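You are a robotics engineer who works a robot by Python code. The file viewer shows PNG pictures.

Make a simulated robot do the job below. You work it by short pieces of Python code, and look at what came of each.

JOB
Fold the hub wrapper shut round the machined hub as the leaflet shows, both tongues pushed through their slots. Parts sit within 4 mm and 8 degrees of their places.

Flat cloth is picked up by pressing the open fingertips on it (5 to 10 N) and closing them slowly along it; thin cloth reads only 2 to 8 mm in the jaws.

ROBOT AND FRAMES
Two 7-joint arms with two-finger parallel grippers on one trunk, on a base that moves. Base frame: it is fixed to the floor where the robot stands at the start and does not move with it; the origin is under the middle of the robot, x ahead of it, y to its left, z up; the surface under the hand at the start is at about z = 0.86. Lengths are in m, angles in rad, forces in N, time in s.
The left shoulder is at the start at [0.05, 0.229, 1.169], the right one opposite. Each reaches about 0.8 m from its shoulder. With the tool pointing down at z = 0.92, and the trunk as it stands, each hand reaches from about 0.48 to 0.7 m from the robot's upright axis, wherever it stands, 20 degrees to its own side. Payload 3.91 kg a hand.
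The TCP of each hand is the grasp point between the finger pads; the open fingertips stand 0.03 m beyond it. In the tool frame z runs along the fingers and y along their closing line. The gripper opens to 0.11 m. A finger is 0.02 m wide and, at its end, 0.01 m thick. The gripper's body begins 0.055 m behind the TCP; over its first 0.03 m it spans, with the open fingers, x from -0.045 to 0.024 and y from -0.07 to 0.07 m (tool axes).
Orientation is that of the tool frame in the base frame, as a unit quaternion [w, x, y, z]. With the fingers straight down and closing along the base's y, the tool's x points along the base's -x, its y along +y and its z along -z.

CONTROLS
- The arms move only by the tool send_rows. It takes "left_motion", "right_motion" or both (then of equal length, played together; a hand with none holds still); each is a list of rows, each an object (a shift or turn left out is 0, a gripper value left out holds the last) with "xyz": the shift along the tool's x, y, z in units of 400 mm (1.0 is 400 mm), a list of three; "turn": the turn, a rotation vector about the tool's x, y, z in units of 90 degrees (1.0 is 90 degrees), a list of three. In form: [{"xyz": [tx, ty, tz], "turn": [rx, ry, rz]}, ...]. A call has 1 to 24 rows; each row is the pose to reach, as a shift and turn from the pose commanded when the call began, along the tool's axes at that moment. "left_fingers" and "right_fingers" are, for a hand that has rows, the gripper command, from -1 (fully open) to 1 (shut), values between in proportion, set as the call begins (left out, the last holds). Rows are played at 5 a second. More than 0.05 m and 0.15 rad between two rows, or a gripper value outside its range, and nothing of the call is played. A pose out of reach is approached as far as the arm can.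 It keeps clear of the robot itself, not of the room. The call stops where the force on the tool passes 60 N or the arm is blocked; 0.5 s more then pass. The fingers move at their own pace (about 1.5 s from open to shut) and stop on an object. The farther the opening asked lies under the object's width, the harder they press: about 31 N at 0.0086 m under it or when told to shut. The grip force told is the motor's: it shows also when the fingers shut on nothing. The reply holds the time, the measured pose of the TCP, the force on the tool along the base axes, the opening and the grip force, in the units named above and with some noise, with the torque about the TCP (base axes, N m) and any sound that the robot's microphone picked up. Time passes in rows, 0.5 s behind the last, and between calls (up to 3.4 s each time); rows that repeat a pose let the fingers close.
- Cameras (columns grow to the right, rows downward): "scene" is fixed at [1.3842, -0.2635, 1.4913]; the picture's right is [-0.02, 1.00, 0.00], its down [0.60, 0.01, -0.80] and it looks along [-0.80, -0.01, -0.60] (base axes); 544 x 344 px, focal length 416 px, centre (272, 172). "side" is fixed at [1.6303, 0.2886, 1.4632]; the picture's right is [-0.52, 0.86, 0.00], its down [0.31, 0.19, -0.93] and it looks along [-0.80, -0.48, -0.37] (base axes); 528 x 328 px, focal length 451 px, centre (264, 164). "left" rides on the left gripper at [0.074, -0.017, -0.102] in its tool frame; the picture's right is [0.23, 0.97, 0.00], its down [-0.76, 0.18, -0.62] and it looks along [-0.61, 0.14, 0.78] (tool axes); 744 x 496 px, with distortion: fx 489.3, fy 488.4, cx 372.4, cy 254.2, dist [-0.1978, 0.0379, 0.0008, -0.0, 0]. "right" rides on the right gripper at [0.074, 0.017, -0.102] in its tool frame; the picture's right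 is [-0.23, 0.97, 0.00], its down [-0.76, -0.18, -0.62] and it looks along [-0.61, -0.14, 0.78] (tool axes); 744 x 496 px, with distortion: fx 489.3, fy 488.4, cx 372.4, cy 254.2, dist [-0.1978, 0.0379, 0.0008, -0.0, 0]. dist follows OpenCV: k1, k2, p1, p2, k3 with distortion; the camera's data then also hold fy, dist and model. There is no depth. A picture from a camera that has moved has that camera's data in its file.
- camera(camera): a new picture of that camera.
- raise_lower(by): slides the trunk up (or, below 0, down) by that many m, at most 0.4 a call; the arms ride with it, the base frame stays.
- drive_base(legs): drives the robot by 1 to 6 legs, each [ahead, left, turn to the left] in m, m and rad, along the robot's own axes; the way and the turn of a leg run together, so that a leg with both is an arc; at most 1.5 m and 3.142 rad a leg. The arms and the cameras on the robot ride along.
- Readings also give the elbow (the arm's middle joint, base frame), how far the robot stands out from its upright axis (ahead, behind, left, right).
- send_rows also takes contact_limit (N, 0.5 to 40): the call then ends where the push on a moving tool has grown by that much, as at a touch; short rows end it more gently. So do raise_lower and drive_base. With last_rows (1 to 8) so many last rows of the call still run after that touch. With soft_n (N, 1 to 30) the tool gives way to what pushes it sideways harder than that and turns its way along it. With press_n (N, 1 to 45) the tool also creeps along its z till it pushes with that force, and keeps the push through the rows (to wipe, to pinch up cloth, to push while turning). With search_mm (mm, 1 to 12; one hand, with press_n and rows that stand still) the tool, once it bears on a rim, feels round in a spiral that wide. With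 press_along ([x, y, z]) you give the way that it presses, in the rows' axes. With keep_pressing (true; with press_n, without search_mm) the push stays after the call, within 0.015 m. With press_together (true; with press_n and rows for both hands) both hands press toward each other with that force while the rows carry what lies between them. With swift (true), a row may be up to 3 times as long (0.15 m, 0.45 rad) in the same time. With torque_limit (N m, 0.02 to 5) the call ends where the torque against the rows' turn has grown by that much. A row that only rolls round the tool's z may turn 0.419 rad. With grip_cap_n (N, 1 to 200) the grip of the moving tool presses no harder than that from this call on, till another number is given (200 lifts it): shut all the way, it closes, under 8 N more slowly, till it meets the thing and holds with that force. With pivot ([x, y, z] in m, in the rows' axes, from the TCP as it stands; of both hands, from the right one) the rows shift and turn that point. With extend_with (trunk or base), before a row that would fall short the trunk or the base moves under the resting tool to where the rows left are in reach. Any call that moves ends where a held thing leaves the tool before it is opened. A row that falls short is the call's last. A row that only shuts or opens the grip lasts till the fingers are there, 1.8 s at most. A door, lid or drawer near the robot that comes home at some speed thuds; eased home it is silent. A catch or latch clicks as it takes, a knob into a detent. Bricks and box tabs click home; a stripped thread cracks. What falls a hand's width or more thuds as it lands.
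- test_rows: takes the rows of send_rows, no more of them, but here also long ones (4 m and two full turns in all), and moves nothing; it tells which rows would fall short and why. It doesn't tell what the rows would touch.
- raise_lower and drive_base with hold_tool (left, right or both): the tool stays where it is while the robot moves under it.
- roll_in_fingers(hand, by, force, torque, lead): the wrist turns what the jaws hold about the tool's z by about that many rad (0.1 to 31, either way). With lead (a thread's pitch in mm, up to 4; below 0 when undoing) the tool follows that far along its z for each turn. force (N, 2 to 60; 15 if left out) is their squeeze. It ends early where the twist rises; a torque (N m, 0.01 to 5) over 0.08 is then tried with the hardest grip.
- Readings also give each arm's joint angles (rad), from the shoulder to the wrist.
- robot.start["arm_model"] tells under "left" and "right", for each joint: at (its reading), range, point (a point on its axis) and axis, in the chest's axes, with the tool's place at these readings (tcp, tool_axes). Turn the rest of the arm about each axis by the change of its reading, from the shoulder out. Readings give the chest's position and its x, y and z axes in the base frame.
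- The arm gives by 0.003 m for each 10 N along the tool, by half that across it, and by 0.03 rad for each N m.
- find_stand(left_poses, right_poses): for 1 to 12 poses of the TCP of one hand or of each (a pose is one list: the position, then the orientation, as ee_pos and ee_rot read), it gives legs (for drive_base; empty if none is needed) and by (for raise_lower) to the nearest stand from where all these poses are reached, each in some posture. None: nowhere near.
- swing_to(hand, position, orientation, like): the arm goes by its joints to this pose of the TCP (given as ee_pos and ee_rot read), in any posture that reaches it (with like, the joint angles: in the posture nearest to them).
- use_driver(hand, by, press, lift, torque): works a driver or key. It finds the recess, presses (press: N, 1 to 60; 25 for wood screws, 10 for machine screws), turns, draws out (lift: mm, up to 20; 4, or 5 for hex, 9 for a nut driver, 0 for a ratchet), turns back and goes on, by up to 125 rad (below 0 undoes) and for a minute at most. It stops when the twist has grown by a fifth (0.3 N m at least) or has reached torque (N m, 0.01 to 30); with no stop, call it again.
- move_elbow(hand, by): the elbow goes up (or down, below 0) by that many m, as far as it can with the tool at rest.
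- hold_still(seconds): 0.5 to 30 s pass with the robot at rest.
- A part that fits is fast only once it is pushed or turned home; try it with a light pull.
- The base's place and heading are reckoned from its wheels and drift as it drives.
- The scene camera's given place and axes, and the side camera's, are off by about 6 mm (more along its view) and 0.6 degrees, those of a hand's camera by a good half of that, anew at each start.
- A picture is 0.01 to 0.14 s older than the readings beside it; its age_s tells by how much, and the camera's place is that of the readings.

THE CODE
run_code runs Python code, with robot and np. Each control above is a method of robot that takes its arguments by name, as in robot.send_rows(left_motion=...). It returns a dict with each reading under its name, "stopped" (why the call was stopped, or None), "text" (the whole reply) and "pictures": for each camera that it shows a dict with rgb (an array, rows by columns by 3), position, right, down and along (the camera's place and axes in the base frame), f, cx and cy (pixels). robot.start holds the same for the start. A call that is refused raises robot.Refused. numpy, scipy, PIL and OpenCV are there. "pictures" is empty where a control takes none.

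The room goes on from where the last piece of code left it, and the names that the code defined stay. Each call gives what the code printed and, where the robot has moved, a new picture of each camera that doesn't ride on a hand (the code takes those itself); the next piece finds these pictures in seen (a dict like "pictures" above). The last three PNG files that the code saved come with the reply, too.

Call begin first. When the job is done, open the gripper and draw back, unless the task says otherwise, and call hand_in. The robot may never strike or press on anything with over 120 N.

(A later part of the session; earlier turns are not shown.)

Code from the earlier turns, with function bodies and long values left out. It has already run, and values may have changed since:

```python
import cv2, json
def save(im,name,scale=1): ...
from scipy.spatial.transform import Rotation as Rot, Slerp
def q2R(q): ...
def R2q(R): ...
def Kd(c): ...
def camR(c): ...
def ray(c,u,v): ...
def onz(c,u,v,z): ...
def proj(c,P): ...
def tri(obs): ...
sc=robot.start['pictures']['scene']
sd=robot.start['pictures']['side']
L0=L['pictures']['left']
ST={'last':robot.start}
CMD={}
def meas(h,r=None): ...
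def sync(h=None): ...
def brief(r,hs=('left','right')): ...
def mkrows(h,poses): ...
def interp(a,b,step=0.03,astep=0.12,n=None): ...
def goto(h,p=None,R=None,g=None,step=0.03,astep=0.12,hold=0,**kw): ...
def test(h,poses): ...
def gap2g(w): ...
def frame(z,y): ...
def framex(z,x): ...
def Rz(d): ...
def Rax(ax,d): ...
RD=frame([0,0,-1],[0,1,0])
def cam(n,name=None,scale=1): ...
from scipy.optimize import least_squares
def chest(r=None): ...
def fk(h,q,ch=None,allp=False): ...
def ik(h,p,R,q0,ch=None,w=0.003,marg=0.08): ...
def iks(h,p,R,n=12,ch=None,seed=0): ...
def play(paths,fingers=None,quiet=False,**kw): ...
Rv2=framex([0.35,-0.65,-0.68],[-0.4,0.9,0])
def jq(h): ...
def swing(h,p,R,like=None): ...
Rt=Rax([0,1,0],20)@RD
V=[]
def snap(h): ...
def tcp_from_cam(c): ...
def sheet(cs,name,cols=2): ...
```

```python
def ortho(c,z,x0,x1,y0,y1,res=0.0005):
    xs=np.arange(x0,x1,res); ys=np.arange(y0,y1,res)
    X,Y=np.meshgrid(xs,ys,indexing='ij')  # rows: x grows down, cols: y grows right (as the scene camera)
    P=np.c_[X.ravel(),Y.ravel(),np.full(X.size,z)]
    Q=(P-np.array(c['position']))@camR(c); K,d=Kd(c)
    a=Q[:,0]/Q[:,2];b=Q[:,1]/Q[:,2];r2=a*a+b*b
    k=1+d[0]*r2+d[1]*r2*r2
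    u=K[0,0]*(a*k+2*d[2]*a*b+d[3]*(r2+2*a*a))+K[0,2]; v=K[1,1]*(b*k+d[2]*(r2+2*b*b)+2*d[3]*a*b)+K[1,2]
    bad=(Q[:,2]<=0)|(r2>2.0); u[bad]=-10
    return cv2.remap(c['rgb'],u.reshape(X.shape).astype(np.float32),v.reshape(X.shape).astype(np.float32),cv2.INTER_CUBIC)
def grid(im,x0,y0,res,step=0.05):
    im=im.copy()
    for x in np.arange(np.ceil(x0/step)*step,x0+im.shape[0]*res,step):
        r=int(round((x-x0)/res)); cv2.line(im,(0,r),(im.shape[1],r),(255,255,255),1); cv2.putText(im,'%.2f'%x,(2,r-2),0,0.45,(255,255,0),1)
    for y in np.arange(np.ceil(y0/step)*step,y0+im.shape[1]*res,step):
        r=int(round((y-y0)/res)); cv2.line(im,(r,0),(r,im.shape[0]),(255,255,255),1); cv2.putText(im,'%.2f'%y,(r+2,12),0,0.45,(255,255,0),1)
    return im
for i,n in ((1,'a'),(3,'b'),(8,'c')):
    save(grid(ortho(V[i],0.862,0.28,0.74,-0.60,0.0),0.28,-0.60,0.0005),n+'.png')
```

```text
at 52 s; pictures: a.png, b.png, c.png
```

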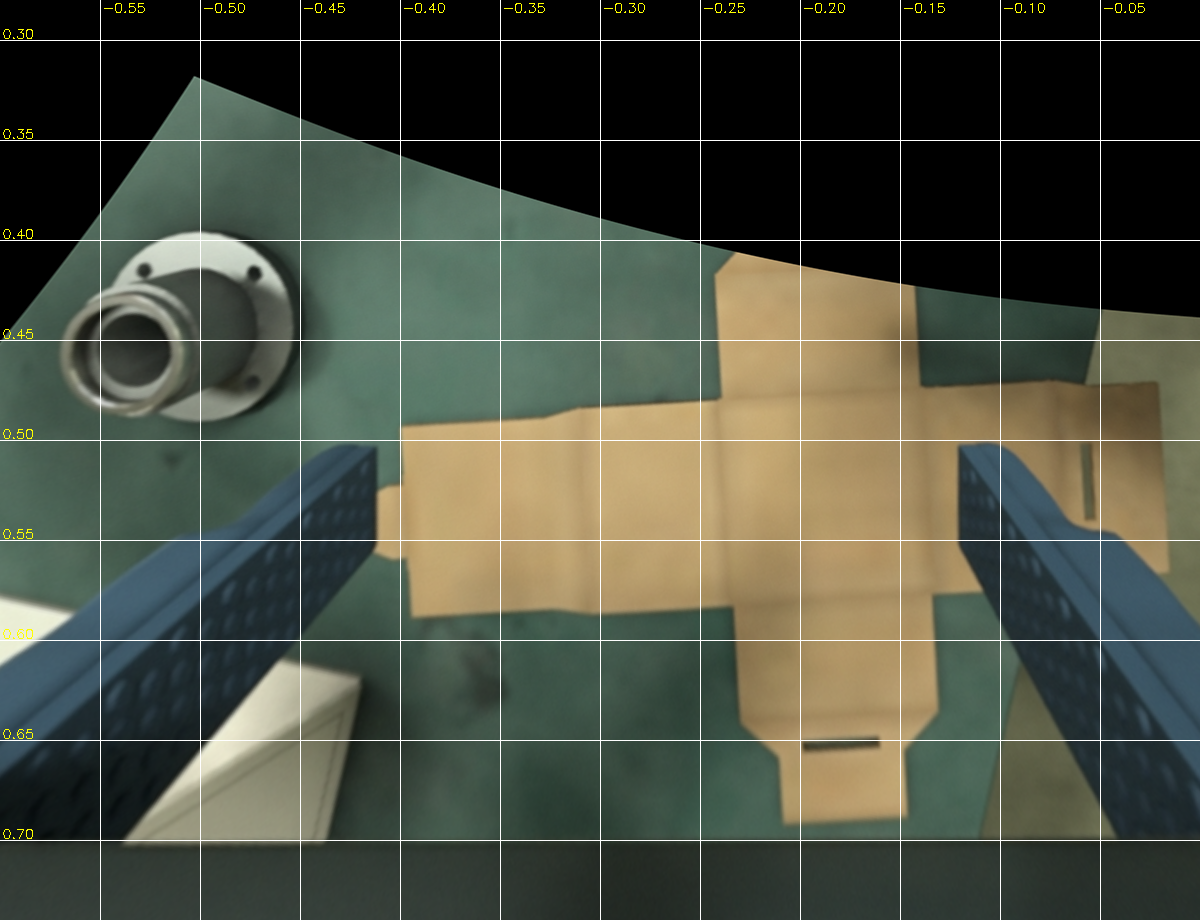

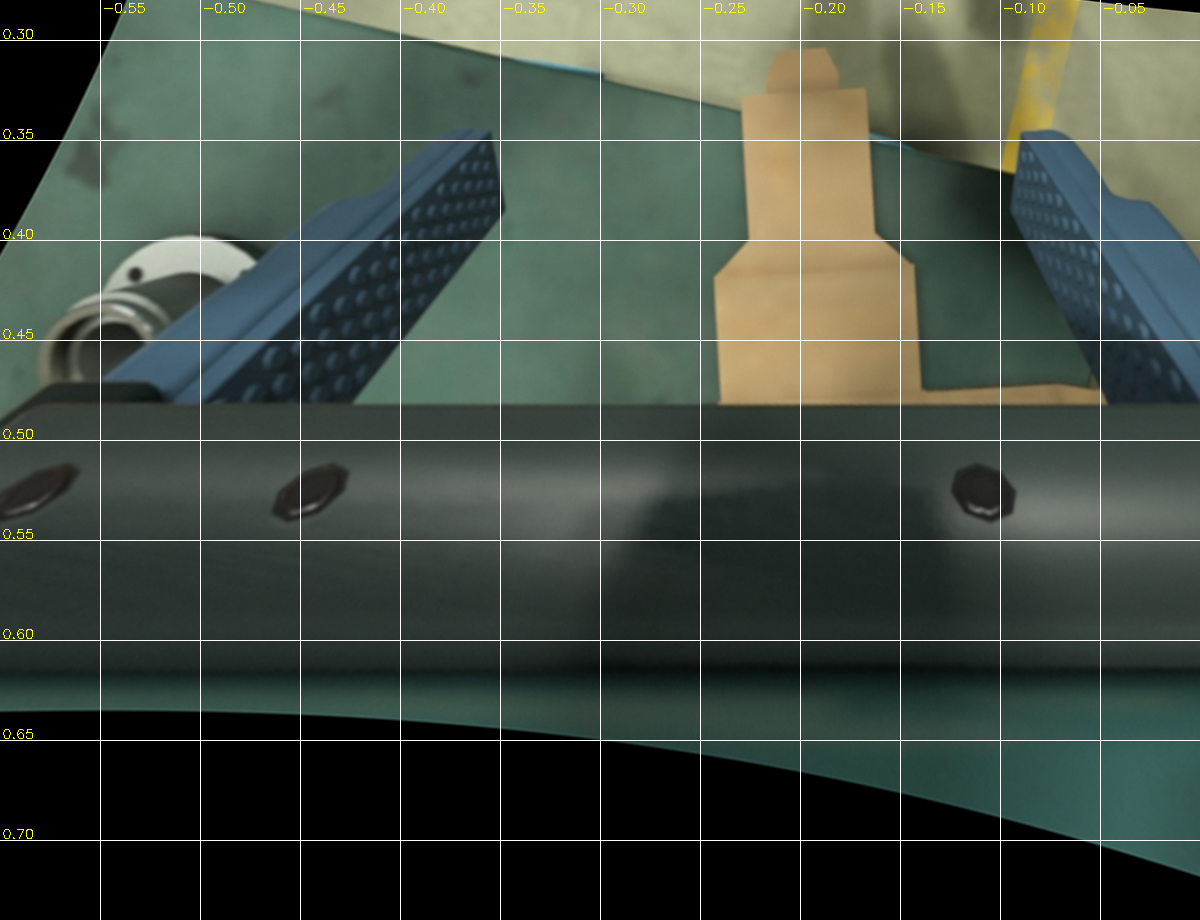

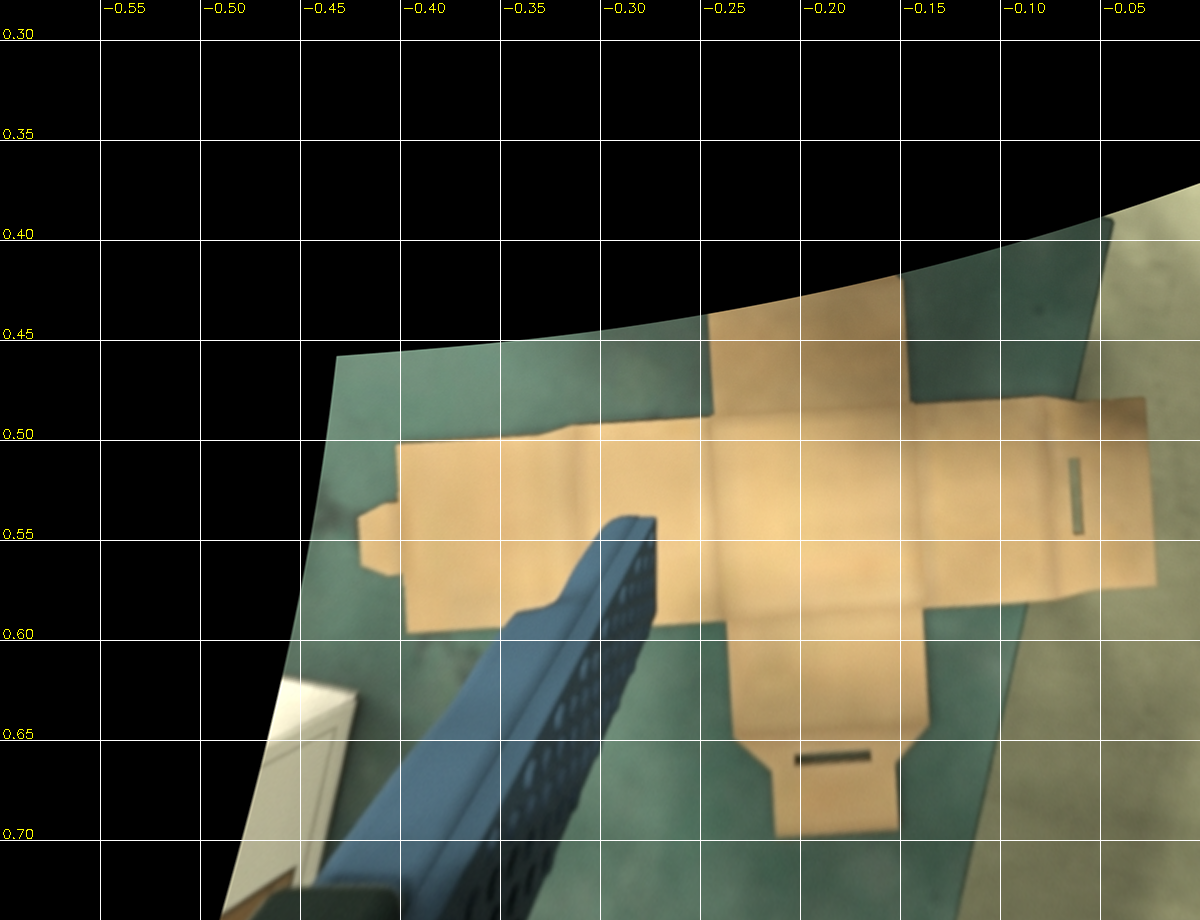

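```python
from scipy.ndimage import map_coordinates, gaussian_filter
DIM0=dict(a=51.5,b=49.5,f1=111,f2=129,f3=162,fw=31.5,fs0=121,fs1=127,fsw=19,
          n1=113,n2=131,n3=204,nw=31.5,nt1=213,nt2=226,ntw=18,ntw2=12,
          l1=119,l2=136,l3=170,lw=47.5,ls0=131,ls1=137,lsw=19,
          r1=121,r2=138,r3=208,rw=47.5,rt1=217,rt2=230,rtw=18,rtw2=12)
def outline(D):
    d=type('o',(),D)
    far=[(d.a,-d.b),(d.f1,-d.b),(d.f2,-d.fw),(d.f3,-d.fw),(d.f3,d.fw),(d.f2,d.fw),(d.f1,d.b)]
    left=[(d.a,d.b),(d.a,d.l1),(d.lw,d.l2),(d.lw,d.l3),(-d.lw,d.l3),(-d.lw,d.l2),(-d.a,d.l1)]
    near=[(-d.a,d.b),(-d.n1,d.b),(-d.n2,d.nw),(-d.n3,d.nw),(-d.n3,d.ntw),(-d.nt1,d.ntw),(-d.nt2,d.ntw2),(-d.nt2,-d.ntw2),(-d.nt1,-d.ntw),(-d.n3,-d.ntw),(-d.n3,-d.nw),(-d.n2,-d.nw),(-d.n1,-d.b)]
    right=[(-d.a,-d.b),(-d.a,-d.r1),(-d.rw,-d.r2),(-d.rw,-d.r3),(-d.rtw,-d.r3),(-d.rtw,-d.rt1),(-d.rtw2,-d.rt2),(d.rtw2,-d.rt2),(d.rtw,-d.rt1),(d.rtw,-d.r3),(d.rw,-d.r3),(d.rw,-d.r2),(d.a,-d.r1)]
    s1=[(d.fs0,-d.fsw),(d.fs0,d.fsw),(d.fs1,d.fsw),(d.fs1,-d.fsw)]
    s2=[(-d.lsw,d.ls0),(-d.lsw,d.ls1),(d.lsw,d.ls1),(d.lsw,d.ls0)]
    E=[]
    for poly in (far+left+near+right,s1,s2):
        for i in range(len(poly)): E.append((poly[i],poly[(i+1)%len(poly)]))
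    return np.array(E,float)/1000   # cardboard is on the left of each edge
E0=outline(DIM0); SAMP=[]
for i,(p,q) in enumerate(E0):
    Ln=np.linalg.norm(q-p); n=max(1,int((Ln-0.005)/0.004))
    for t in (np.linspace(0.0028/Ln,1-0.0028/Ln,n) if n>1 else [0.5]): SAMP.append((i,t))
SI=np.array([s[0] for s in SAMP]); STt=np.array([s[1] for s in SAMP])
def samp3(D,pose):
    E=outline(D); P=E[SI,0]*(1-STt[:,None])+E[SI,1]*STt[:,None]; T=E[SI,1]-E[SI,0]; T/=np.linalg.norm(T,axis=1)[:,None]
    R=Rz(pose[3]); P3=np.c_[P,np.zeros(len(P))]@R.T+pose[:3]; T3=np.c_[T,np.zeros(len(P))]@R.T
    return P3,T3
CAL={k:np.zeros(6) for k in ('left','right','scene','side')}
def corr(c,x=None):
    x=CAL[c['hand']] if x is None else x
    R=camR(c); c2=dict(c); c2['position']=np.array(c['position'])+R@x[:3]
    R2=R@Rot.from_rotvec(x[3:]).as_matrix(); c2['right'],c2['down'],c2['along']=R2.T
    return c2
def fproj(c,P):
    Q=(np.atleast_2d(P)-np.array(c['position']))@camR(c); K,d=Kd(c)
    a=Q[:,0]/Q[:,2];b=Q[:,1]/Q[:,2];r2=a*a+b*b; k=1+d[0]*r2+d[1]*r2*r2
    return np.c_[K[0,0]*(a*k+2*d[2]*a*b+d[3]*(r2+2*a*a))+K[0,2],K[1,1]*(b*k+d[2]*(r2+2*b*b)+2*d[3]*a*b)+K[1,2]]
MASK={}
m=np.ones((496,744),np.uint8); cv2.fillPoly(m,[np.array([(0,400),(60,345),(120,240),(175,175),(205,172),(232,228),(185,345),(635,268),(560,163),(560,95),(605,92),(665,135),(744,220),(744,496),(0,496)])],0); MASK['right']=m
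m=np.ones((496,744),np.uint8); cv2.fillPoly(m,[np.array([(0,270),(30,262),(105,163),(165,118),(205,122),(205,190),(145,295),(555,358),(512,243),(538,192),(570,195),(620,255),(685,372),(744,496),(0,496)])],0); MASK['left']=m
sc['hand']='scene'; sd['hand']='side'
def card(im):
    f=im.astype(float); return gaussian_filter((f[...,0]-f[...,1])/(f.sum(2)/3*0+1),0.7)
def find_edges(c,P3,T3,rng):
    cc=corr(c); U=fproj(cc,P3); U2=fproj(cc,P3+T3*0.001); N3=np.cross(T3,[0,0,1.]); U3=fproj(cc,P3+N3*0.001)
    T=U2-U; T/=np.linalg.norm(T,axis=1)[:,None]; N=np.c_[-T[:,1],T[:,0]]; N*=np.sign(((U3-U)*N).sum(1))[:,None]
    if 'cd' not in c: c['cd']=card(c['rgb'])
    H,W=c['cd'].shape; s=np.arange(-rng-2,rng+2.01,0.25)
    X=U[:,None,:]+s[None,:,None]*N[:,None,:]
    ok=(X[...,0]>1).all(1)&(X[...,0]<W-2).all(1)&(X[...,1]>1).all(1)&(X[...,1]<H-2).all(1)
    if c['hand'] in MASK: ok&=map_coordinates(MASK[c['hand']],[X[...,1],X[...,0]],order=0).all(1)
    pr=map_coordinates(c['cd'],[X[...,1],X[...,0]],order=1); g=-(pr[:,8:]-pr[:,:-8]); ss=s[4:-4]
    j=g.argmax(1); gm=g.max(1); ok&=(gm>8)&(j>1)&(j<len(ss)-2)
    w=np.clip(g-0.6*gm[:,None],0,None)*(abs(ss[None]-ss[j][:,None])<2.5); so=(w*ss).sum(1)/(w.sum(1)+1e-9)
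    idx=np.where(ok)[0]; return idx,(U+so[:,None]*N)[idx],N[idx]
keys=list(DIM0); D=dict(DIM0); pose=np.array([0.531,-0.190,0.862,3.3]); VV=V+[sc,sd]
for it,rng in enumerate((12,9,5,3,2.5)):
    P3,T3=samp3(D,pose); obs=[find_edges(c,P3,T3,rng if c['hand'] in MASK else min(rng,7)) for c in VV]
    def unpack(x): return dict(zip(keys,x[:len(keys)])),x[len(keys):len(keys)+4],{k:x[len(keys)+4+6*i:len(keys)+10+6*i] for i,k in enumerate(CAL)}
    def res(x):
        D_,po,ca=unpack(x); P,_=samp3(D_,po); out=[]
        for c,(idx,U,N) in zip(VV,obs):
            out.append(((fproj(corr(c,ca[c['hand']]),P[idx])-U)*N).sum(1))
        out.append((x[:len(keys)]-np.array([DIM0[k] for k in keys]))/(0.05 if it<2 else 3))
        for k in ca: out.append(ca[k]/np.r_[[0.003]*3,[0.005]*3]*(3 if k in MASK else 1))
        return np.concatenate(out)
    x0=np.r_[[D[k] for k in keys],pose,np.concatenate([CAL[k] for k in CAL])]
    s=least_squares(res,x0,loss='soft_l1',f_scale=0.7,x_scale='jac',max_nfev=25); D,pose,CAL=unpack(s.x)
    print(it,pose,np.median(abs(s.fun)),[len(o[0]) for o in obs])
print({k:round(v,1) for k,v in D.items()}); print(CAL)
def draw_blank(c,D,pose,scale=2):
    im=cv2.resize(c['rgb'],None,fx=scale,fy=scale,interpolation=cv2.INTER_CUBIC); P,_=samp3(D,pose)
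    for u in fproj(corr(c),P):
        if abs(u).max()<2000: cv2.circle(im,tuple(np.round((u+0.5)*scale-0.5).astype(int).tolist()),1,(255,0,0),-1)
    return im
save(draw_blank(V[6],D,pose),'a.png'); save(draw_blank(V[10],D,pose),'b.png')
```

```text
0 [ 0.5339 -0.1906  0.8598  3.178 ] 0.4616633103390269 [179, 207, 102, 78, 82, 157, 204, 86, 255, 137, 230, 163, 116, 301, 309]
1 [ 0.5339 -0.1907  0.8597  3.1739] 0.434338251757977 [179, 217, 105, 80, 81, 163, 209, 87, 269, 146, 247, 175, 122, 347, 307]
2 [ 0.5339 -0.1905  0.8586  3.2362] 0.34959509389715376 [188, 222, 109, 80, 87, 170, 213, 87, 270, 150, 251, 177, 131, 347, 310]
3 [ 0.5339 -0.1905  0.8586  3.2481] 0.3542044051212119 [192, 225, 112, 81, 92, 174, 216, 90, 269, 153, 254, 177, 133, 347, 306]
4 [ 0.5339 -0.1905  0.8587  3.2532] 0.3564918176387708 [192, 227, 115, 81, 93, 175, 216, 90, 269, 154, 254, 177, 134, 347, 308]
{'a': np.float64(52.5), 'b': np.float64(50.0), 'f1': np.float64(111.6), 'f2': np.float64(130.0), 'f3': np.float64(164.0), 'fw': np.float64(31.8), 'fs0': np.float64(122.1), 'fs1': np.float64(127.0), 'fsw': np.float64(19.0), 'n1': np.float64(114.7), 'n2': np.float64(133.1), 'n3': np.float64(204.9), 'nw': np.float64(31.4), 'nt1': np.float64(213.0), 'nt2': np.float64(226.1), 'ntw': np.float64(18.1), 'ntw2': np.float64(12.0), 'l1': np.float64(116.4), 'l2': np.float64(135.2), 'l3': np.float64(169.5), 'lw': np.float64(48.4), 'ls0': np.float64(128.4), 'ls1': np.float64(133.5), 'lsw': np.float64(19.3), 'r1': np.float64(121.2), 'r2': np.float64(139.1), 'r3': np.float64(211.0), 'rw': np.float64(48.4), 'rt1': np.float64(218.1), 'rt2': np.float64(231.9), 'rtw': np.float64(18.8), 'rtw2': np.float64(12.5)}
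{'left': array([-0.0012, -0.0041, -0.0047, -0.0052,  0.0056,  0.0058]), 'right': array([-0.0026, -0.002 ,  0.0052, -0.0113,  0.0002,  0.003 ]), 'scene': array([ 0.0049,  0.0006,  0.0016,  0.0001,  0.0096, -0.0074]), 'side': array([ 0.001 ,  0.0005,  0.0145, -0.0039, -0.001 , -0.0013])}
at 52 s; pictures: a.png, b.png
```

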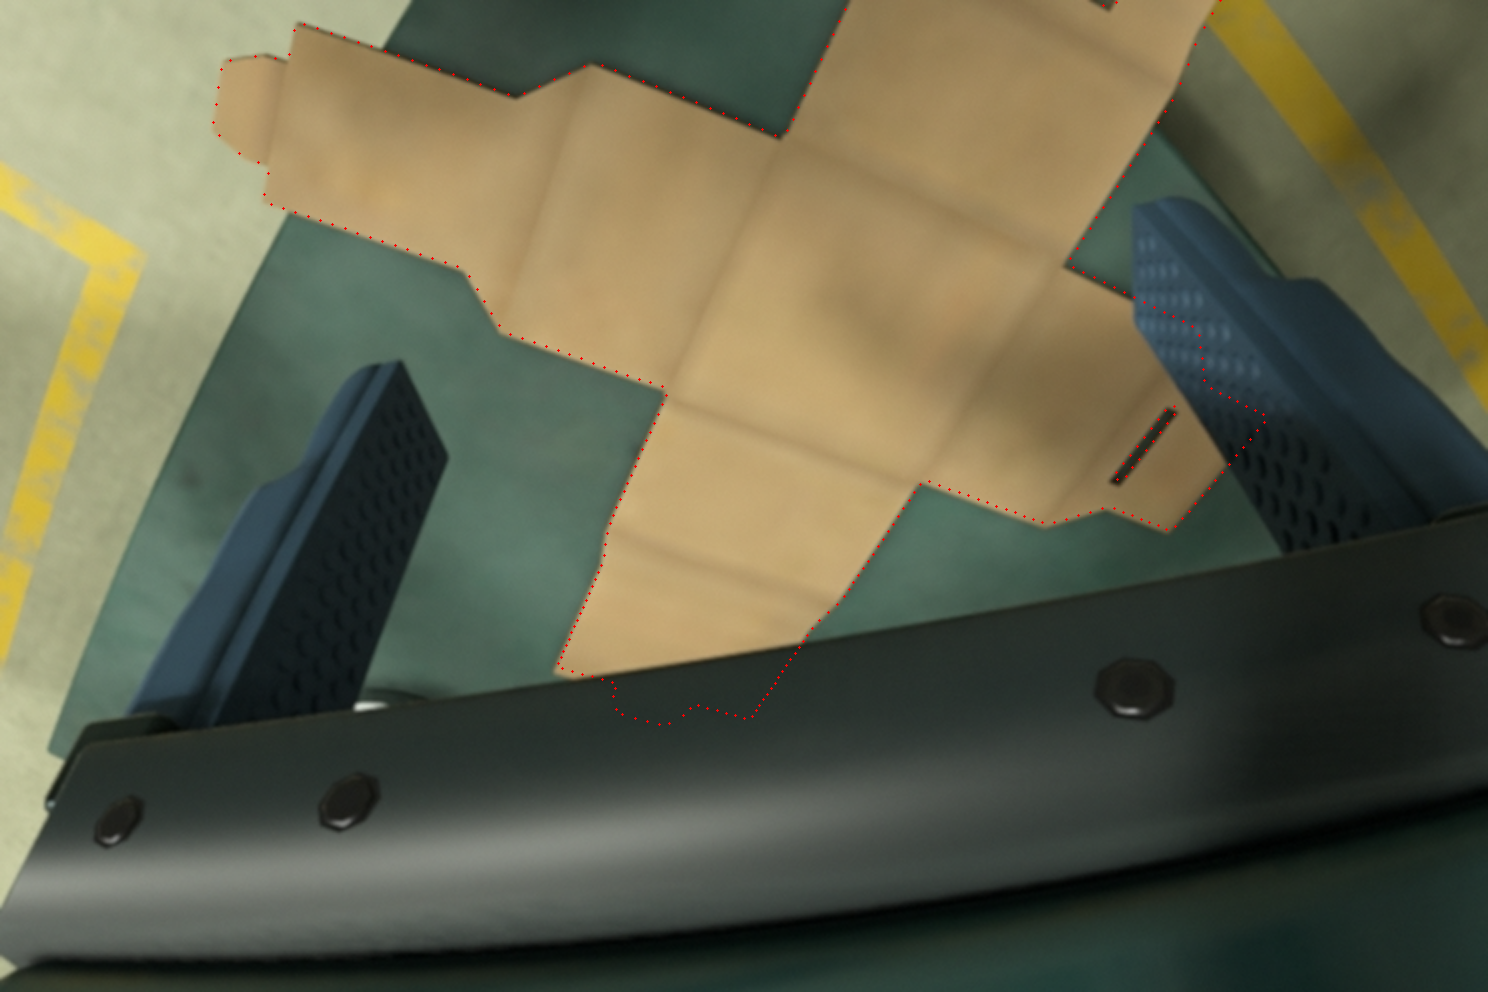

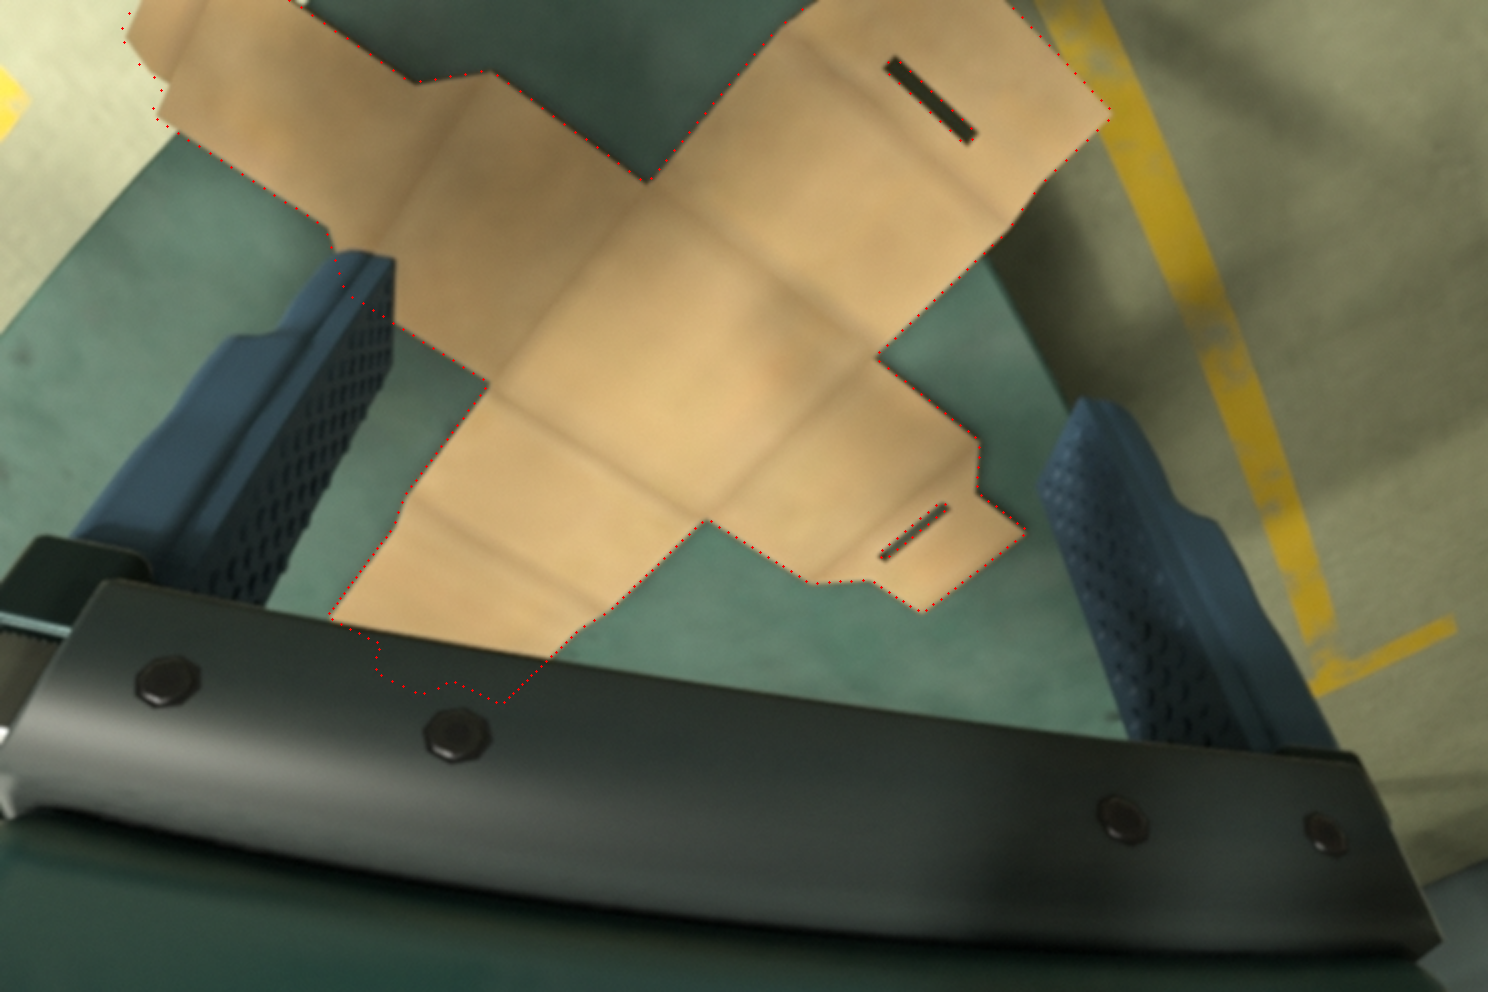

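```python
def ortho_b(c,pose,u0,u1,v0,v1,res=0.0005,w=0):
    X,Y=np.meshgrid(np.arange(u0,u1,res),np.arange(v0,v1,res),indexing='ij')
    P=np.c_[X.ravel(),Y.ravel(),np.full(X.size,w)]@Rz(pose[3]).T+pose[:3]
    cc=corr(c); U=fproj(cc,P).astype(np.float32); Q=(P-cc['position'])@camR(cc); U[(Q[:,2]<0.01)|((Q[:,0]**2+Q[:,1]**2)>2*Q[:,2]**2)]=-10
    u=U[:,0].reshape(X.shape);v=U[:,1].reshape(X.shape)
    im=cv2.remap(c['rgb'],u,v,cv2.INTER_CUBIC); mk=cv2.remap(MASK.get(c['hand'],np.ones(c['rgb'].shape[:2],np.uint8)),u,v,cv2.INTER_NEAREST)
    return im,mk
acc=0;wt=0; PR=[]
for c in V:
    im,mk=ortho_b(c,pose,-0.24,0.18,-0.245,0.18); acc=acc+im*mk[...,None].astype(float); wt=wt+mk.astype(float)
    g=np.log(im[...,0]+1.0); hp=gaussian_filter(g,1.5)-gaussian_filter(g,10); hp[cv2.erode(mk,np.ones((41,41),np.uint8))==0]=np.nan; PR.append(hp)
av=(acc/np.maximum(wt,1)[...,None]).astype(np.uint8); save(grid(av,-0.24,-0.245,0.0005),'a.png',1.5)
import warnings; warnings.filterwarnings('ignore')
HP=np.nanmean(PR,0); us=np.arange(-0.24,0.18,0.0005); vs=np.arange(-0.245,0.18,0.0005)
pu=np.nanmean(HP[:,abs(vs)<0.008],1); pv=np.nanmean(HP[abs(us)<0.008],0)
from scipy.signal import find_peaks
print('u creases',us[find_peaks(-pu,prominence=0.02)[0]]); print('v creases',vs[find_peaks(-pv,prominence=0.02)[0]])
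save(V[7]['rgb'][30:210,180:380],'b.png',5)
```

```text
u creases [-0.229  -0.206  -0.116  -0.0525  0.0095  0.0515  0.11    0.125   0.1425  0.1665]
v creases [-0.234  -0.211  -0.1225 -0.07   -0.052   0.0505  0.117   0.1315  0.157   0.1715]
at 52 s; pictures: a.png, b.png
```

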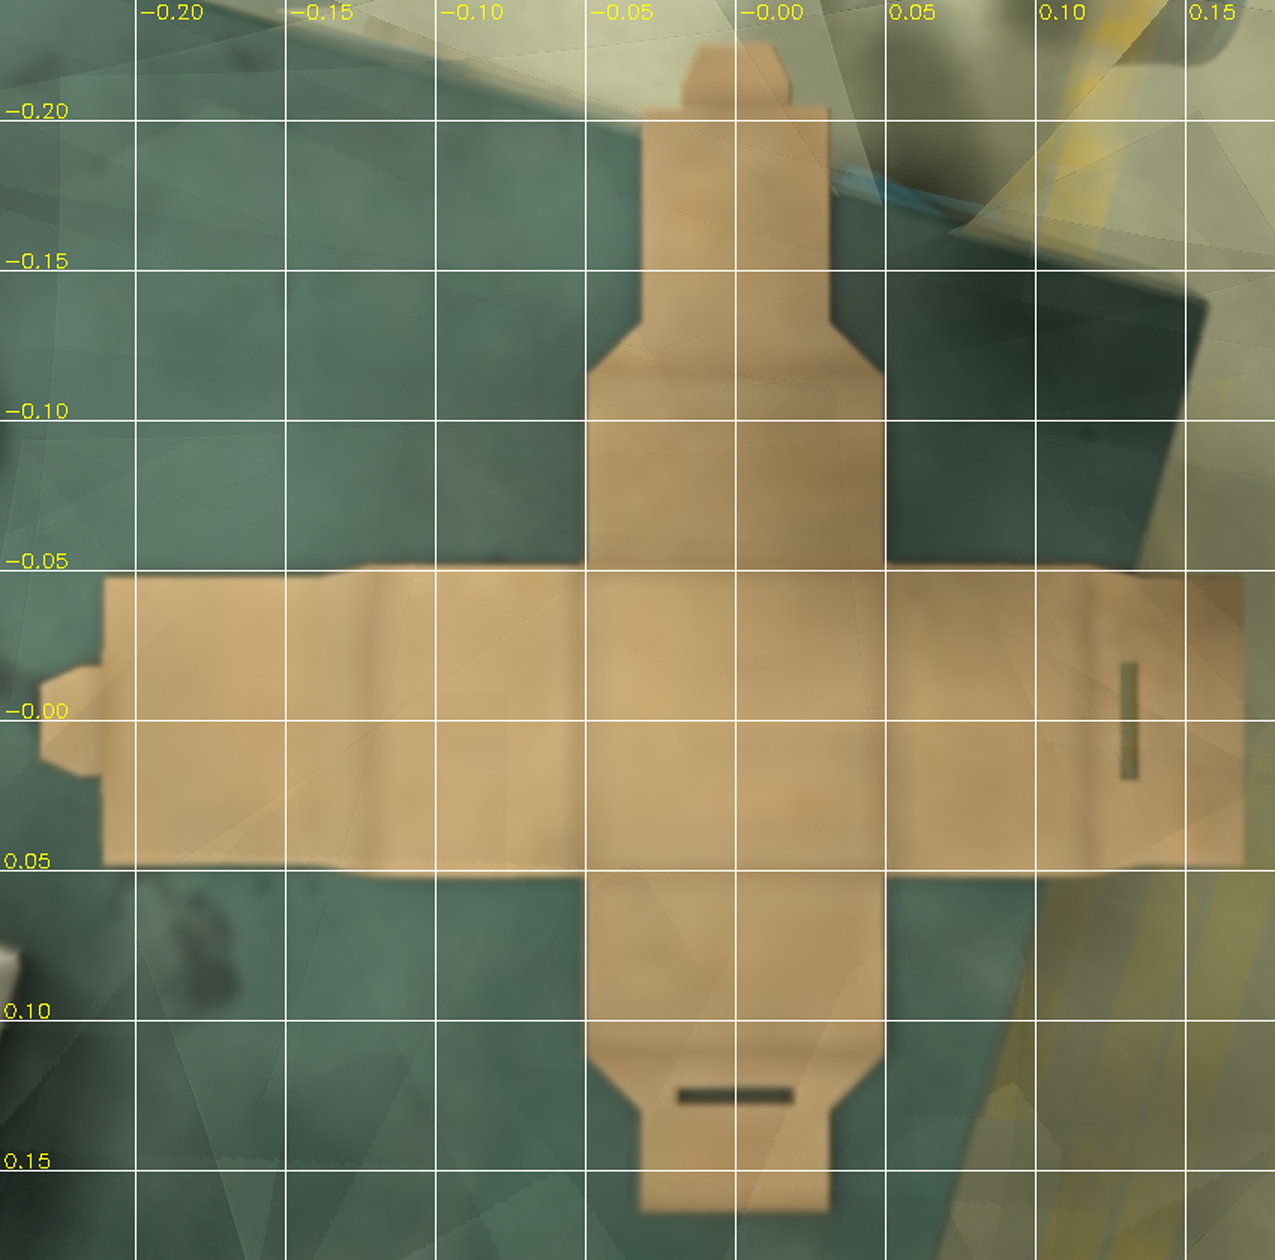

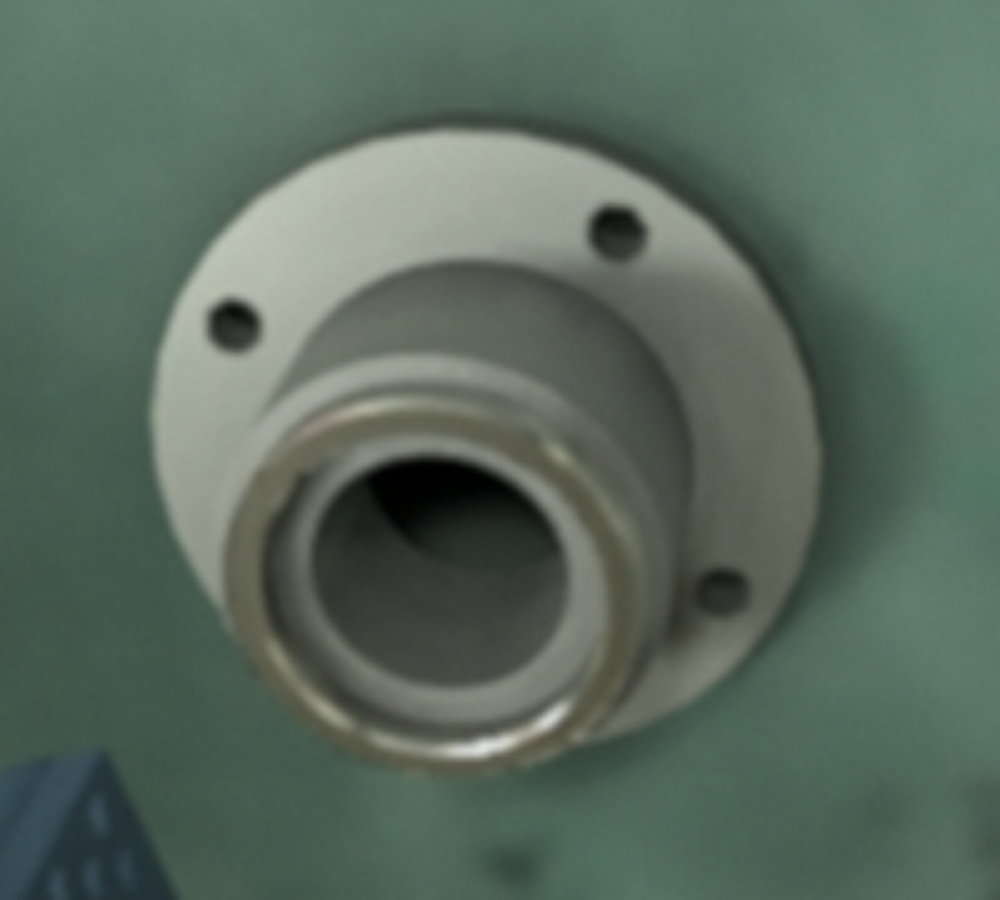

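```python
C=[corr(c) for c in V]
h7=lambda x,y:(180+(x+0.5)/5-0.5,30+(y+0.5)/5-0.5)
hA,eA=tri([(C[7],*h7(235,325)),(C[1],71/2,245/2),(C[2],30/2,445/2)])
hB,eB=tri([(C[7],*h7(617,232)),(C[1],177/2,209/2),(C[2],127/2,420/2),(C[4],802-744,165)])
hC,eC=tri([(C[7],*h7(721,592)),(C[1],237/2,328/2),(C[2],194/2,524/2),(C[0],119/2,97/2)])
print(hA,eA,hB,eB,hC,eC,sep='\n')
print('centre',(hA+hC)/2,'yaw',np.degrees(np.arctan2(*(hC-hB)[[1,0]])),np.degrees(np.arctan2(*(hB-hA)[[1,0]]))-90)
top,e=tri([(C[7],*h7(433,582)),(C[1],107/2,333/2),(C[2],69/2,547/2)]); print('top',top,e)
def circ(cen,r,n=60):
    t=np.linspace(0,2*np.pi,n,endpoint=False); return np.array(cen)+np.c_[r*np.cos(t),r*np.sin(t),0*t]
def overlay(c,Ps,box=None,scale=3,col=(255,0,0),lines=None):
    x0,y0,x1,y1=box or (0,0,c['rgb'].shape[1],c['rgb'].shape[0])
    im=cv2.resize(c['rgb'][y0:y1,x0:x1],None,fx=scale,fy=scale,interpolation=cv2.INTER_CUBIC); cc=corr(c)
    if Ps is not None and len(Ps):
        Ps=np.atleast_2d(Ps); Q=(Ps-cc['position'])@camR(cc); ok=(Q[:,2]>0.01)&((Q[:,0]**2+Q[:,1]**2)<2*Q[:,2]**2)
        for u in fproj(cc,Ps)[ok]:
            cv2.circle(im,tuple(np.round((u-[x0,y0]+0.5)*scale-0.5).astype(int).tolist()),1,col,-1)
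    return im
hc=(hA+hC)/2
Ps=np.vstack([circ(hc,0.047),circ(hc,0.028),circ([hc[0],hc[1],top[2]],0.026)])
save(np.hstack([overlay(V[7],Ps,(190,30,370,210),4),overlay(V[1],Ps,(0,50,180,230),4)]),'a.png')
print('table corner',onz(C[2],1302/2,58/2,0.857),onz(C[3],0,140,0.857),onz(C[8],342,338,0.857),onz(C[7],35,0,0.857),onz(C[7],113,245,0.857))
print('cart',tri([(corr(dict(L0,hand='left')),505,320),(C[8],525,320),(C[12],520,1322-992)]), tri([(C[9],1453-744,162),(corr(dict(L0,hand='left')),725,48)]))
```

```text
[ 0.4173 -0.5233  0.8674]
[array([-0. , -0.3]), array([-0.4,  0.2]), array([0.4, 0.1])]
[ 0.4187 -0.4696  0.8678]
[array([ 0.3, -0.2]), array([-1.,  0.]), array([0.2, 0. ]), array([0.5, 0.3])]
[ 0.4728 -0.4717  0.866 ]
[array([ 0.2, -0.6]), array([0.5, 0.1]), array([ 1.2, -0.5]), array([-2.1,  0.8])]
centre [ 0.4451 -0.4975  0.8667] yaw -2.2819095863326857 -1.4804513562095565
top [ 0.4452 -0.4976  0.9043] [array([0.5, 0.3]), array([-0.2,  0.6]), array([-0.3, -0.8])]
table corner [ 0.3863 -0.0409  0.857 ] [ 0.2696 -0.5339  0.857 ] [ 0.7462 -0.1184  0.857 ] [ 0.3141 -0.6316  0.857 ] [ 0.5187 -0.6827  0.857 ]
cart (array([ 1.515 ,  0.7029, -0.047 ]), [array([0.8, 0.8]), array([ 1.5, -0.5]), array([-2.4, -0.4])]) (array([0.3633, 0.8798, 0.0157]), [array([-0.3,  1. ]), array([ 0.4, -1. ])])
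at 52 s; pictures: a.png
```

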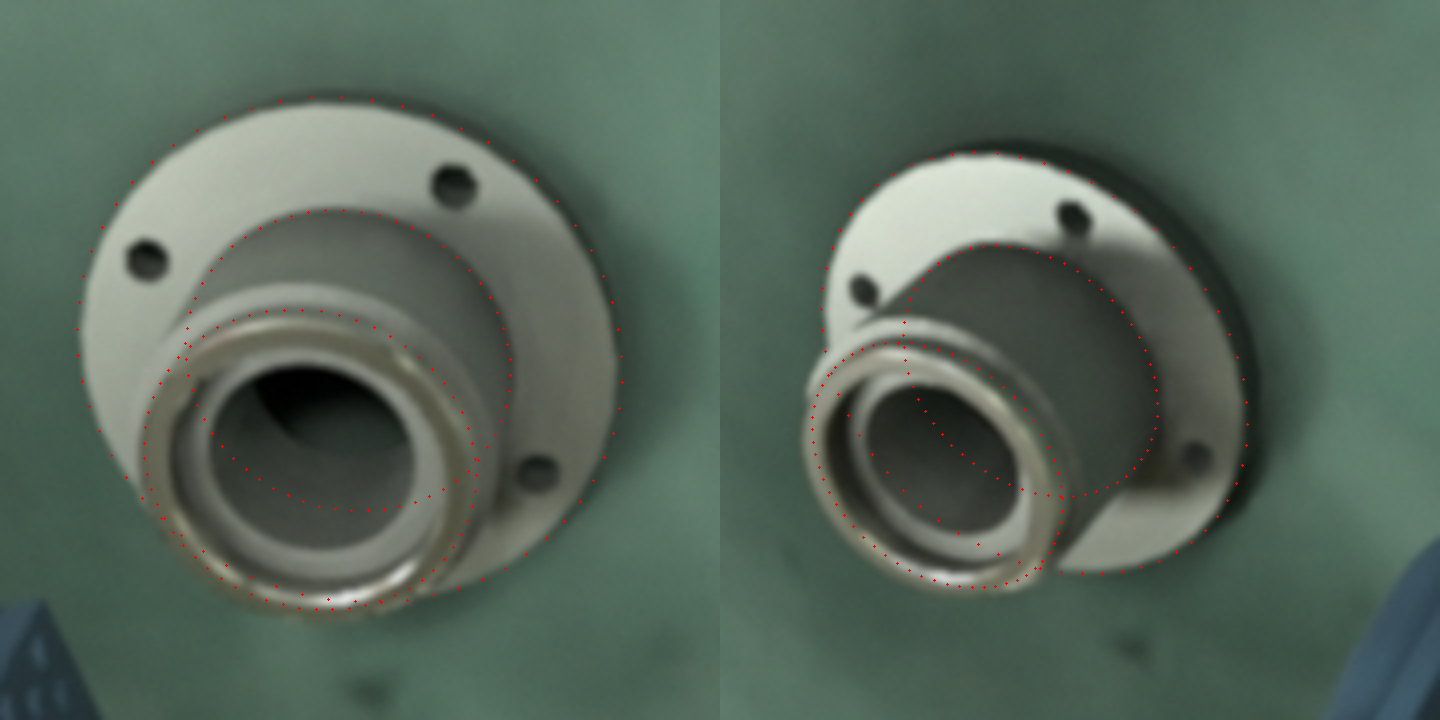

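```python
HUB=np.array([0.4451,-0.4975])
def still(s=1.0,hs=('left','right'),quiet=False):
    r=robot.hold_still(seconds=s); ST['last']=r
    if not quiet: brief(r,hs)
    return r
def touch(h,d,lim=3,step=0.002,**kw):
    p=CMD[h][0]+np.array(d,float)
    return goto(h,p,step=step,contact_limit=lim,**kw)
goto('right',[0.50,-0.29,1.0],RD,g=1)
goto('right',[0.44,-0.30,0.90],RD,g=1,hold=3)
c=snap('right'); save(c,'a.png',2); closedR=c
touch('right',[0,0,-0.02]); still(0.6,['right'])
goto('right',[0.44,-0.30,0.91],RD)
goto('right',[0.534,-0.19,0.91],RD); goto('right',[0.534,-0.19,0.898],RD,hold=2)
touch('right',[0,0,-0.02]); still(0.6,['right'])
goto('right',[0.534,-0.19,0.95],RD)
```

```text
t=54.3 stopped=None
  right p=[ 0.4989 -0.2902  1.0013] F=[-0.4  0.8 -0.9] M=[ 0.04  0.   -0.02] gap=0.0000 g=23.7
t=55.8 stopped=None
  right p=[ 0.4384 -0.2981  0.9   ] F=[ 0.6 -0.2  0.8] M=[-0.03  0.01 -0.03] gap=0.0000 g=24.2
  TXT: stopped in row 8 (right hand): the force on the tool changed by as much as was asked; the commanded pose now lies on the row's line, as far along as the tool got
t=57.9 stopped=stopped in row 8 (right hand): the force on the tool changed by as much as was asked; the commanded pose now lies on the row's line, as far along as the tool got
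  right p=[ 0.4387 -0.2971  0.8917] F=[-0.2  0.   0.3] M=[ 0.03  0.02 -0.04] gap=0.0000 g=24.4
t=58.5 stopped=None
  right p=[ 0.4387 -0.2971  0.8917] F=[0.  0.6 0. ] M=[-0.04 -0.03 -0.02] gap=0.0000 g=24.0
t=59.1 stopped=None
  right p=[ 0.4427 -0.3014  0.9087] F=[-0.1 -0.9 -0.4] M=[-0.01  0.03 -0.02] gap=0.0000 g=24.7
t=60.6 stopped=None
  right p=[ 0.5351 -0.1912  0.9074] F=[ 0.6 -0.3  0.5] M=[-0.01 -0.03  0.  ] gap=0.0000 g=23.8
t=61.2 stopped=None
  right p=[ 0.5334 -0.1909  0.8964] F=[ 0.  -0.7 -0.7] M=[-0.04  0.01  0.05] gap=0.0000 g=24.3
  TXT: stopped in row 5 (right hand): the force on the tool changed by as much as was asked; the commanded pose now lies on the row's line, as far along as the tool got
t=62.6 stopped=stopped in row 5 (right hand): the force on the tool changed by as much as was asked; the commanded pose now lies on the row's line, as far along as the tool got
  right p=[ 0.5357 -0.1911  0.8941] F=[-0.3  0.5  0.4] M=[ 0.02  0.05 -0.01] gap=0.0000 g=24.0
t=63.2 stopped=None
  right p=[ 0.5357 -0.1911  0.8941] F=[-0.4  0.1  0.8] M=[-0.01 -0.05  0.  ] gap=0.0000 g=24.2
t=64.0 stopped=None
  right p=[ 0.5339 -0.1901  0.9492] F=[-0.2  0.4 -0.6] M=[0.   0.   0.02] gap=0.0000 g=24.2
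at 64 s; pictures: scene, side, a.png
```

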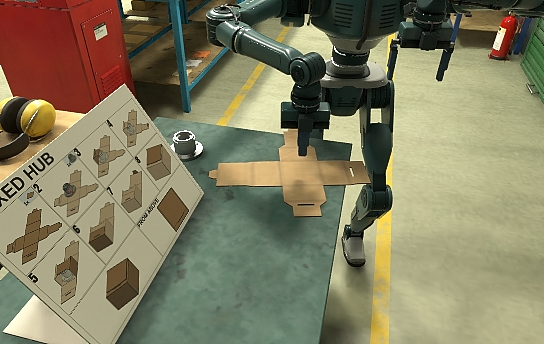

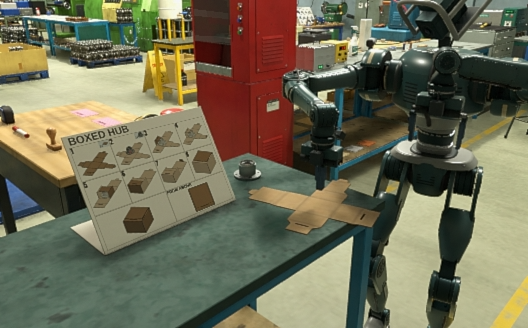

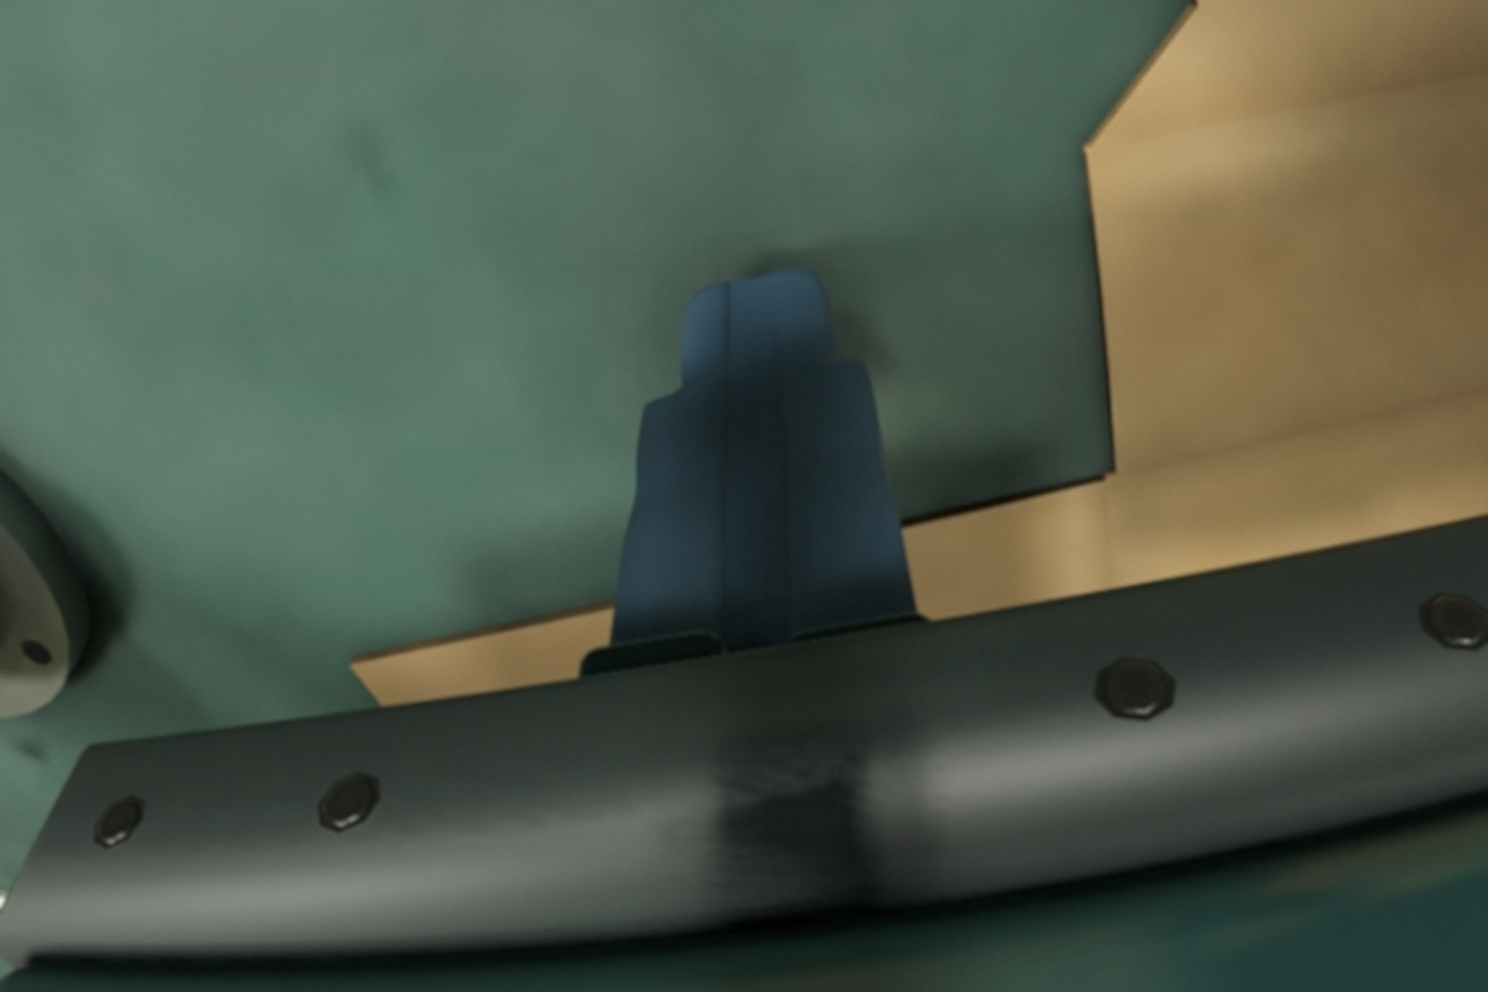

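```python
def tipcheck():
    for c,px in ((V[7],[(201,181),(223,229),(567,103),(567,160)]),(V[8],[(197,128),(196,183),(541,199),(519,243)])):
        p,Rm=c['tcp']; P=np.array([[.01,-.055,.03],[-.01,-.055,.03],[.01,.055,.03],[-.01,.055,.03]])@Rm.T+p
        print(np.round(fproj(corr(c),P)-px,1).tolist())
tipcheck()
ZC=0.8630
for it,rng in enumerate((4,2.5)):
    P3,T3=samp3(D,pose); obs=[find_edges(c,P3,T3,rng) for c in VV]
    nv=len(V)
    def res(x):
        D_,po,ca=unpack(x); P,_=samp3(D_,po); out=[]; dv=x[-6*nv:].reshape(nv,6)
        for i,(c,(idx,U,N)) in enumerate(zip(VV,obs)):
            out.append(((fproj(corr(c,ca[c['hand']]+(dv[i] if i<nv else 0)),P[idx])-U)*N).sum(1))
        out.append((x[:len(keys)]-np.array([DIM0[k] for k in keys]))/5)
        out.append([(po[2]-ZC)/0.0001])
        for k in ca: out.append(ca[k]/np.r_[[0.003]*3,[0.005]*3]*0.5)
        out.append((dv/np.r_[[0.0005]*3,[0.0015]*3]*0.7).ravel())
        return np.concatenate(out)
    x0=np.r_[[D[k] for k in keys],pose,np.concatenate([CAL[k] for k in CAL]),np.zeros(6*nv)] if it==0 else s.x
    s=least_squares(res,x0,loss='soft_l1',f_scale=1.0,x_scale='jac',max_nfev=15); D,pose,CAL=unpack(s.x)
    print(it,pose,np.median(abs(s.fun)))
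print({k:round(float(v),1) for k,v in D.items()}); print(CAL); print(s.x[-6*nv:].reshape(nv,6)*1000); tipcheck()
C=[corr(c) for c in V]
hA,eA=tri([(C[7],*h7(235,325)),(C[1],71/2,245/2),(C[2],30/2,445/2)])
hC,eC=tri([(C[7],*h7(721,592)),(C[1],237/2,328/2),(C[2],194/2,524/2),(C[0],119/2,97/2)])
print((hA+hC)/2, tri([(C[7],*h7(433,582)),(C[1],107/2,333/2),(C[2],69/2,547/2)]))
```

```text
[[-4.9, 6.7], [-1.2, 8.4], [-8.5, 7.6], [-7.1, 10.8]]
[[3.7, 12.2], [3.0, 12.1], [-2.0, 7.8], [-3.3, 9.6]]
0 [ 0.534  -0.1899  0.863   3.142 ] 0.1067145723619112
1 [ 0.5342 -0.19    0.863   3.1374] 0.10991821502982052
{'a': 52.2, 'b': 50.1, 'f1': 110.8, 'f2': 129.3, 'f3': 163.1, 'fw': 31.7, 'fs0': 121.5, 'fs1': 126.5, 'fsw': 18.9, 'n1': 114.2, 'n2': 132.3, 'n3': 203.8, 'nw': 31.5, 'nt1': 211.9, 'nt2': 224.9, 'ntw': 18.1, 'ntw2': 12.0, 'l1': 117.2, 'l2': 135.7, 'l3': 169.5, 'lw': 48.1, 'ls0': 128.4, 'ls1': 133.5, 'lsw': 19.1, 'r1': 120.4, 'r2': 138.8, 'r3': 211.3, 'rw': 48.3, 'rt1': 218.5, 'rt2': 232.4, 'rtw': 18.7, 'rtw2': 12.4}
{'left': array([ 0.0008,  0.0011, -0.0072,  0.0011,  0.0012,  0.007 ]), 'right': array([-0.0028,  0.0044,  0.0026, -0.0003,  0.0019,  0.004 ]), 'scene': array([ 0.0035, -0.0044, -0.0001, -0.0014,  0.0113, -0.0065]), 'side': array([ 0.0028, -0.0039,  0.0152, -0.0043, -0.0017,  0.0005])}
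[[-0.2787  0.0187 -0.0983 -0.6283 -1.1748 -0.6539]
 [-0.1573  0.6231  0.0235 -1.1979 -0.1981  0.0834]
 [ 0.3172  0.8546 -0.4687 -1.1099  0.7276  0.4283]
 [ 0.1749  0.1261  0.3768 -0.2793  0.2388  0.4813]
 [-0.344  -0.4082 -0.1391  1.0607  0.0201  0.0831]
 [-0.0799 -0.96   -0.5548  0.1437 -0.1867  0.0617]
 [ 0.531  -0.6873  0.9137  1.5664  1.9957 -0.1037]
 [-0.1211  0.3476  0.1841  0.5592 -1.0046 -0.2203]
 [ 0.1743  0.2359  0.4307 -0.2971  0.2223  0.413 ]
 [ 0.2735 -0.1597 -0.2882  0.6616  1.018   0.3837]
 [-0.2621 -0.1634 -0.3403  0.5707  0.3419 -1.3093]
 [-0.1172  0.4945  0.2735 -1.47    0.2839 -0.891 ]
 [-0.052  -0.3313 -0.1167  0.3803 -2.8236  1.8981]]
[[-1.7, -6.9], [1.0, -4.9], [-13.5, -5.9], [-11.3, -3.1]]
[[3.0, 1.3], [2.3, 0.9], [-8.3, -3.9], [-8.5, -1.8]]
[ 0.4453 -0.4975  0.87  ] (array([ 0.4459, -0.4978,  0.9074]), [array([ 0.4, -0. ]), array([0.2, 0.8]), array([-0.5, -0.7])])
at 64 s; pictures: none, as the robot has not moved
```

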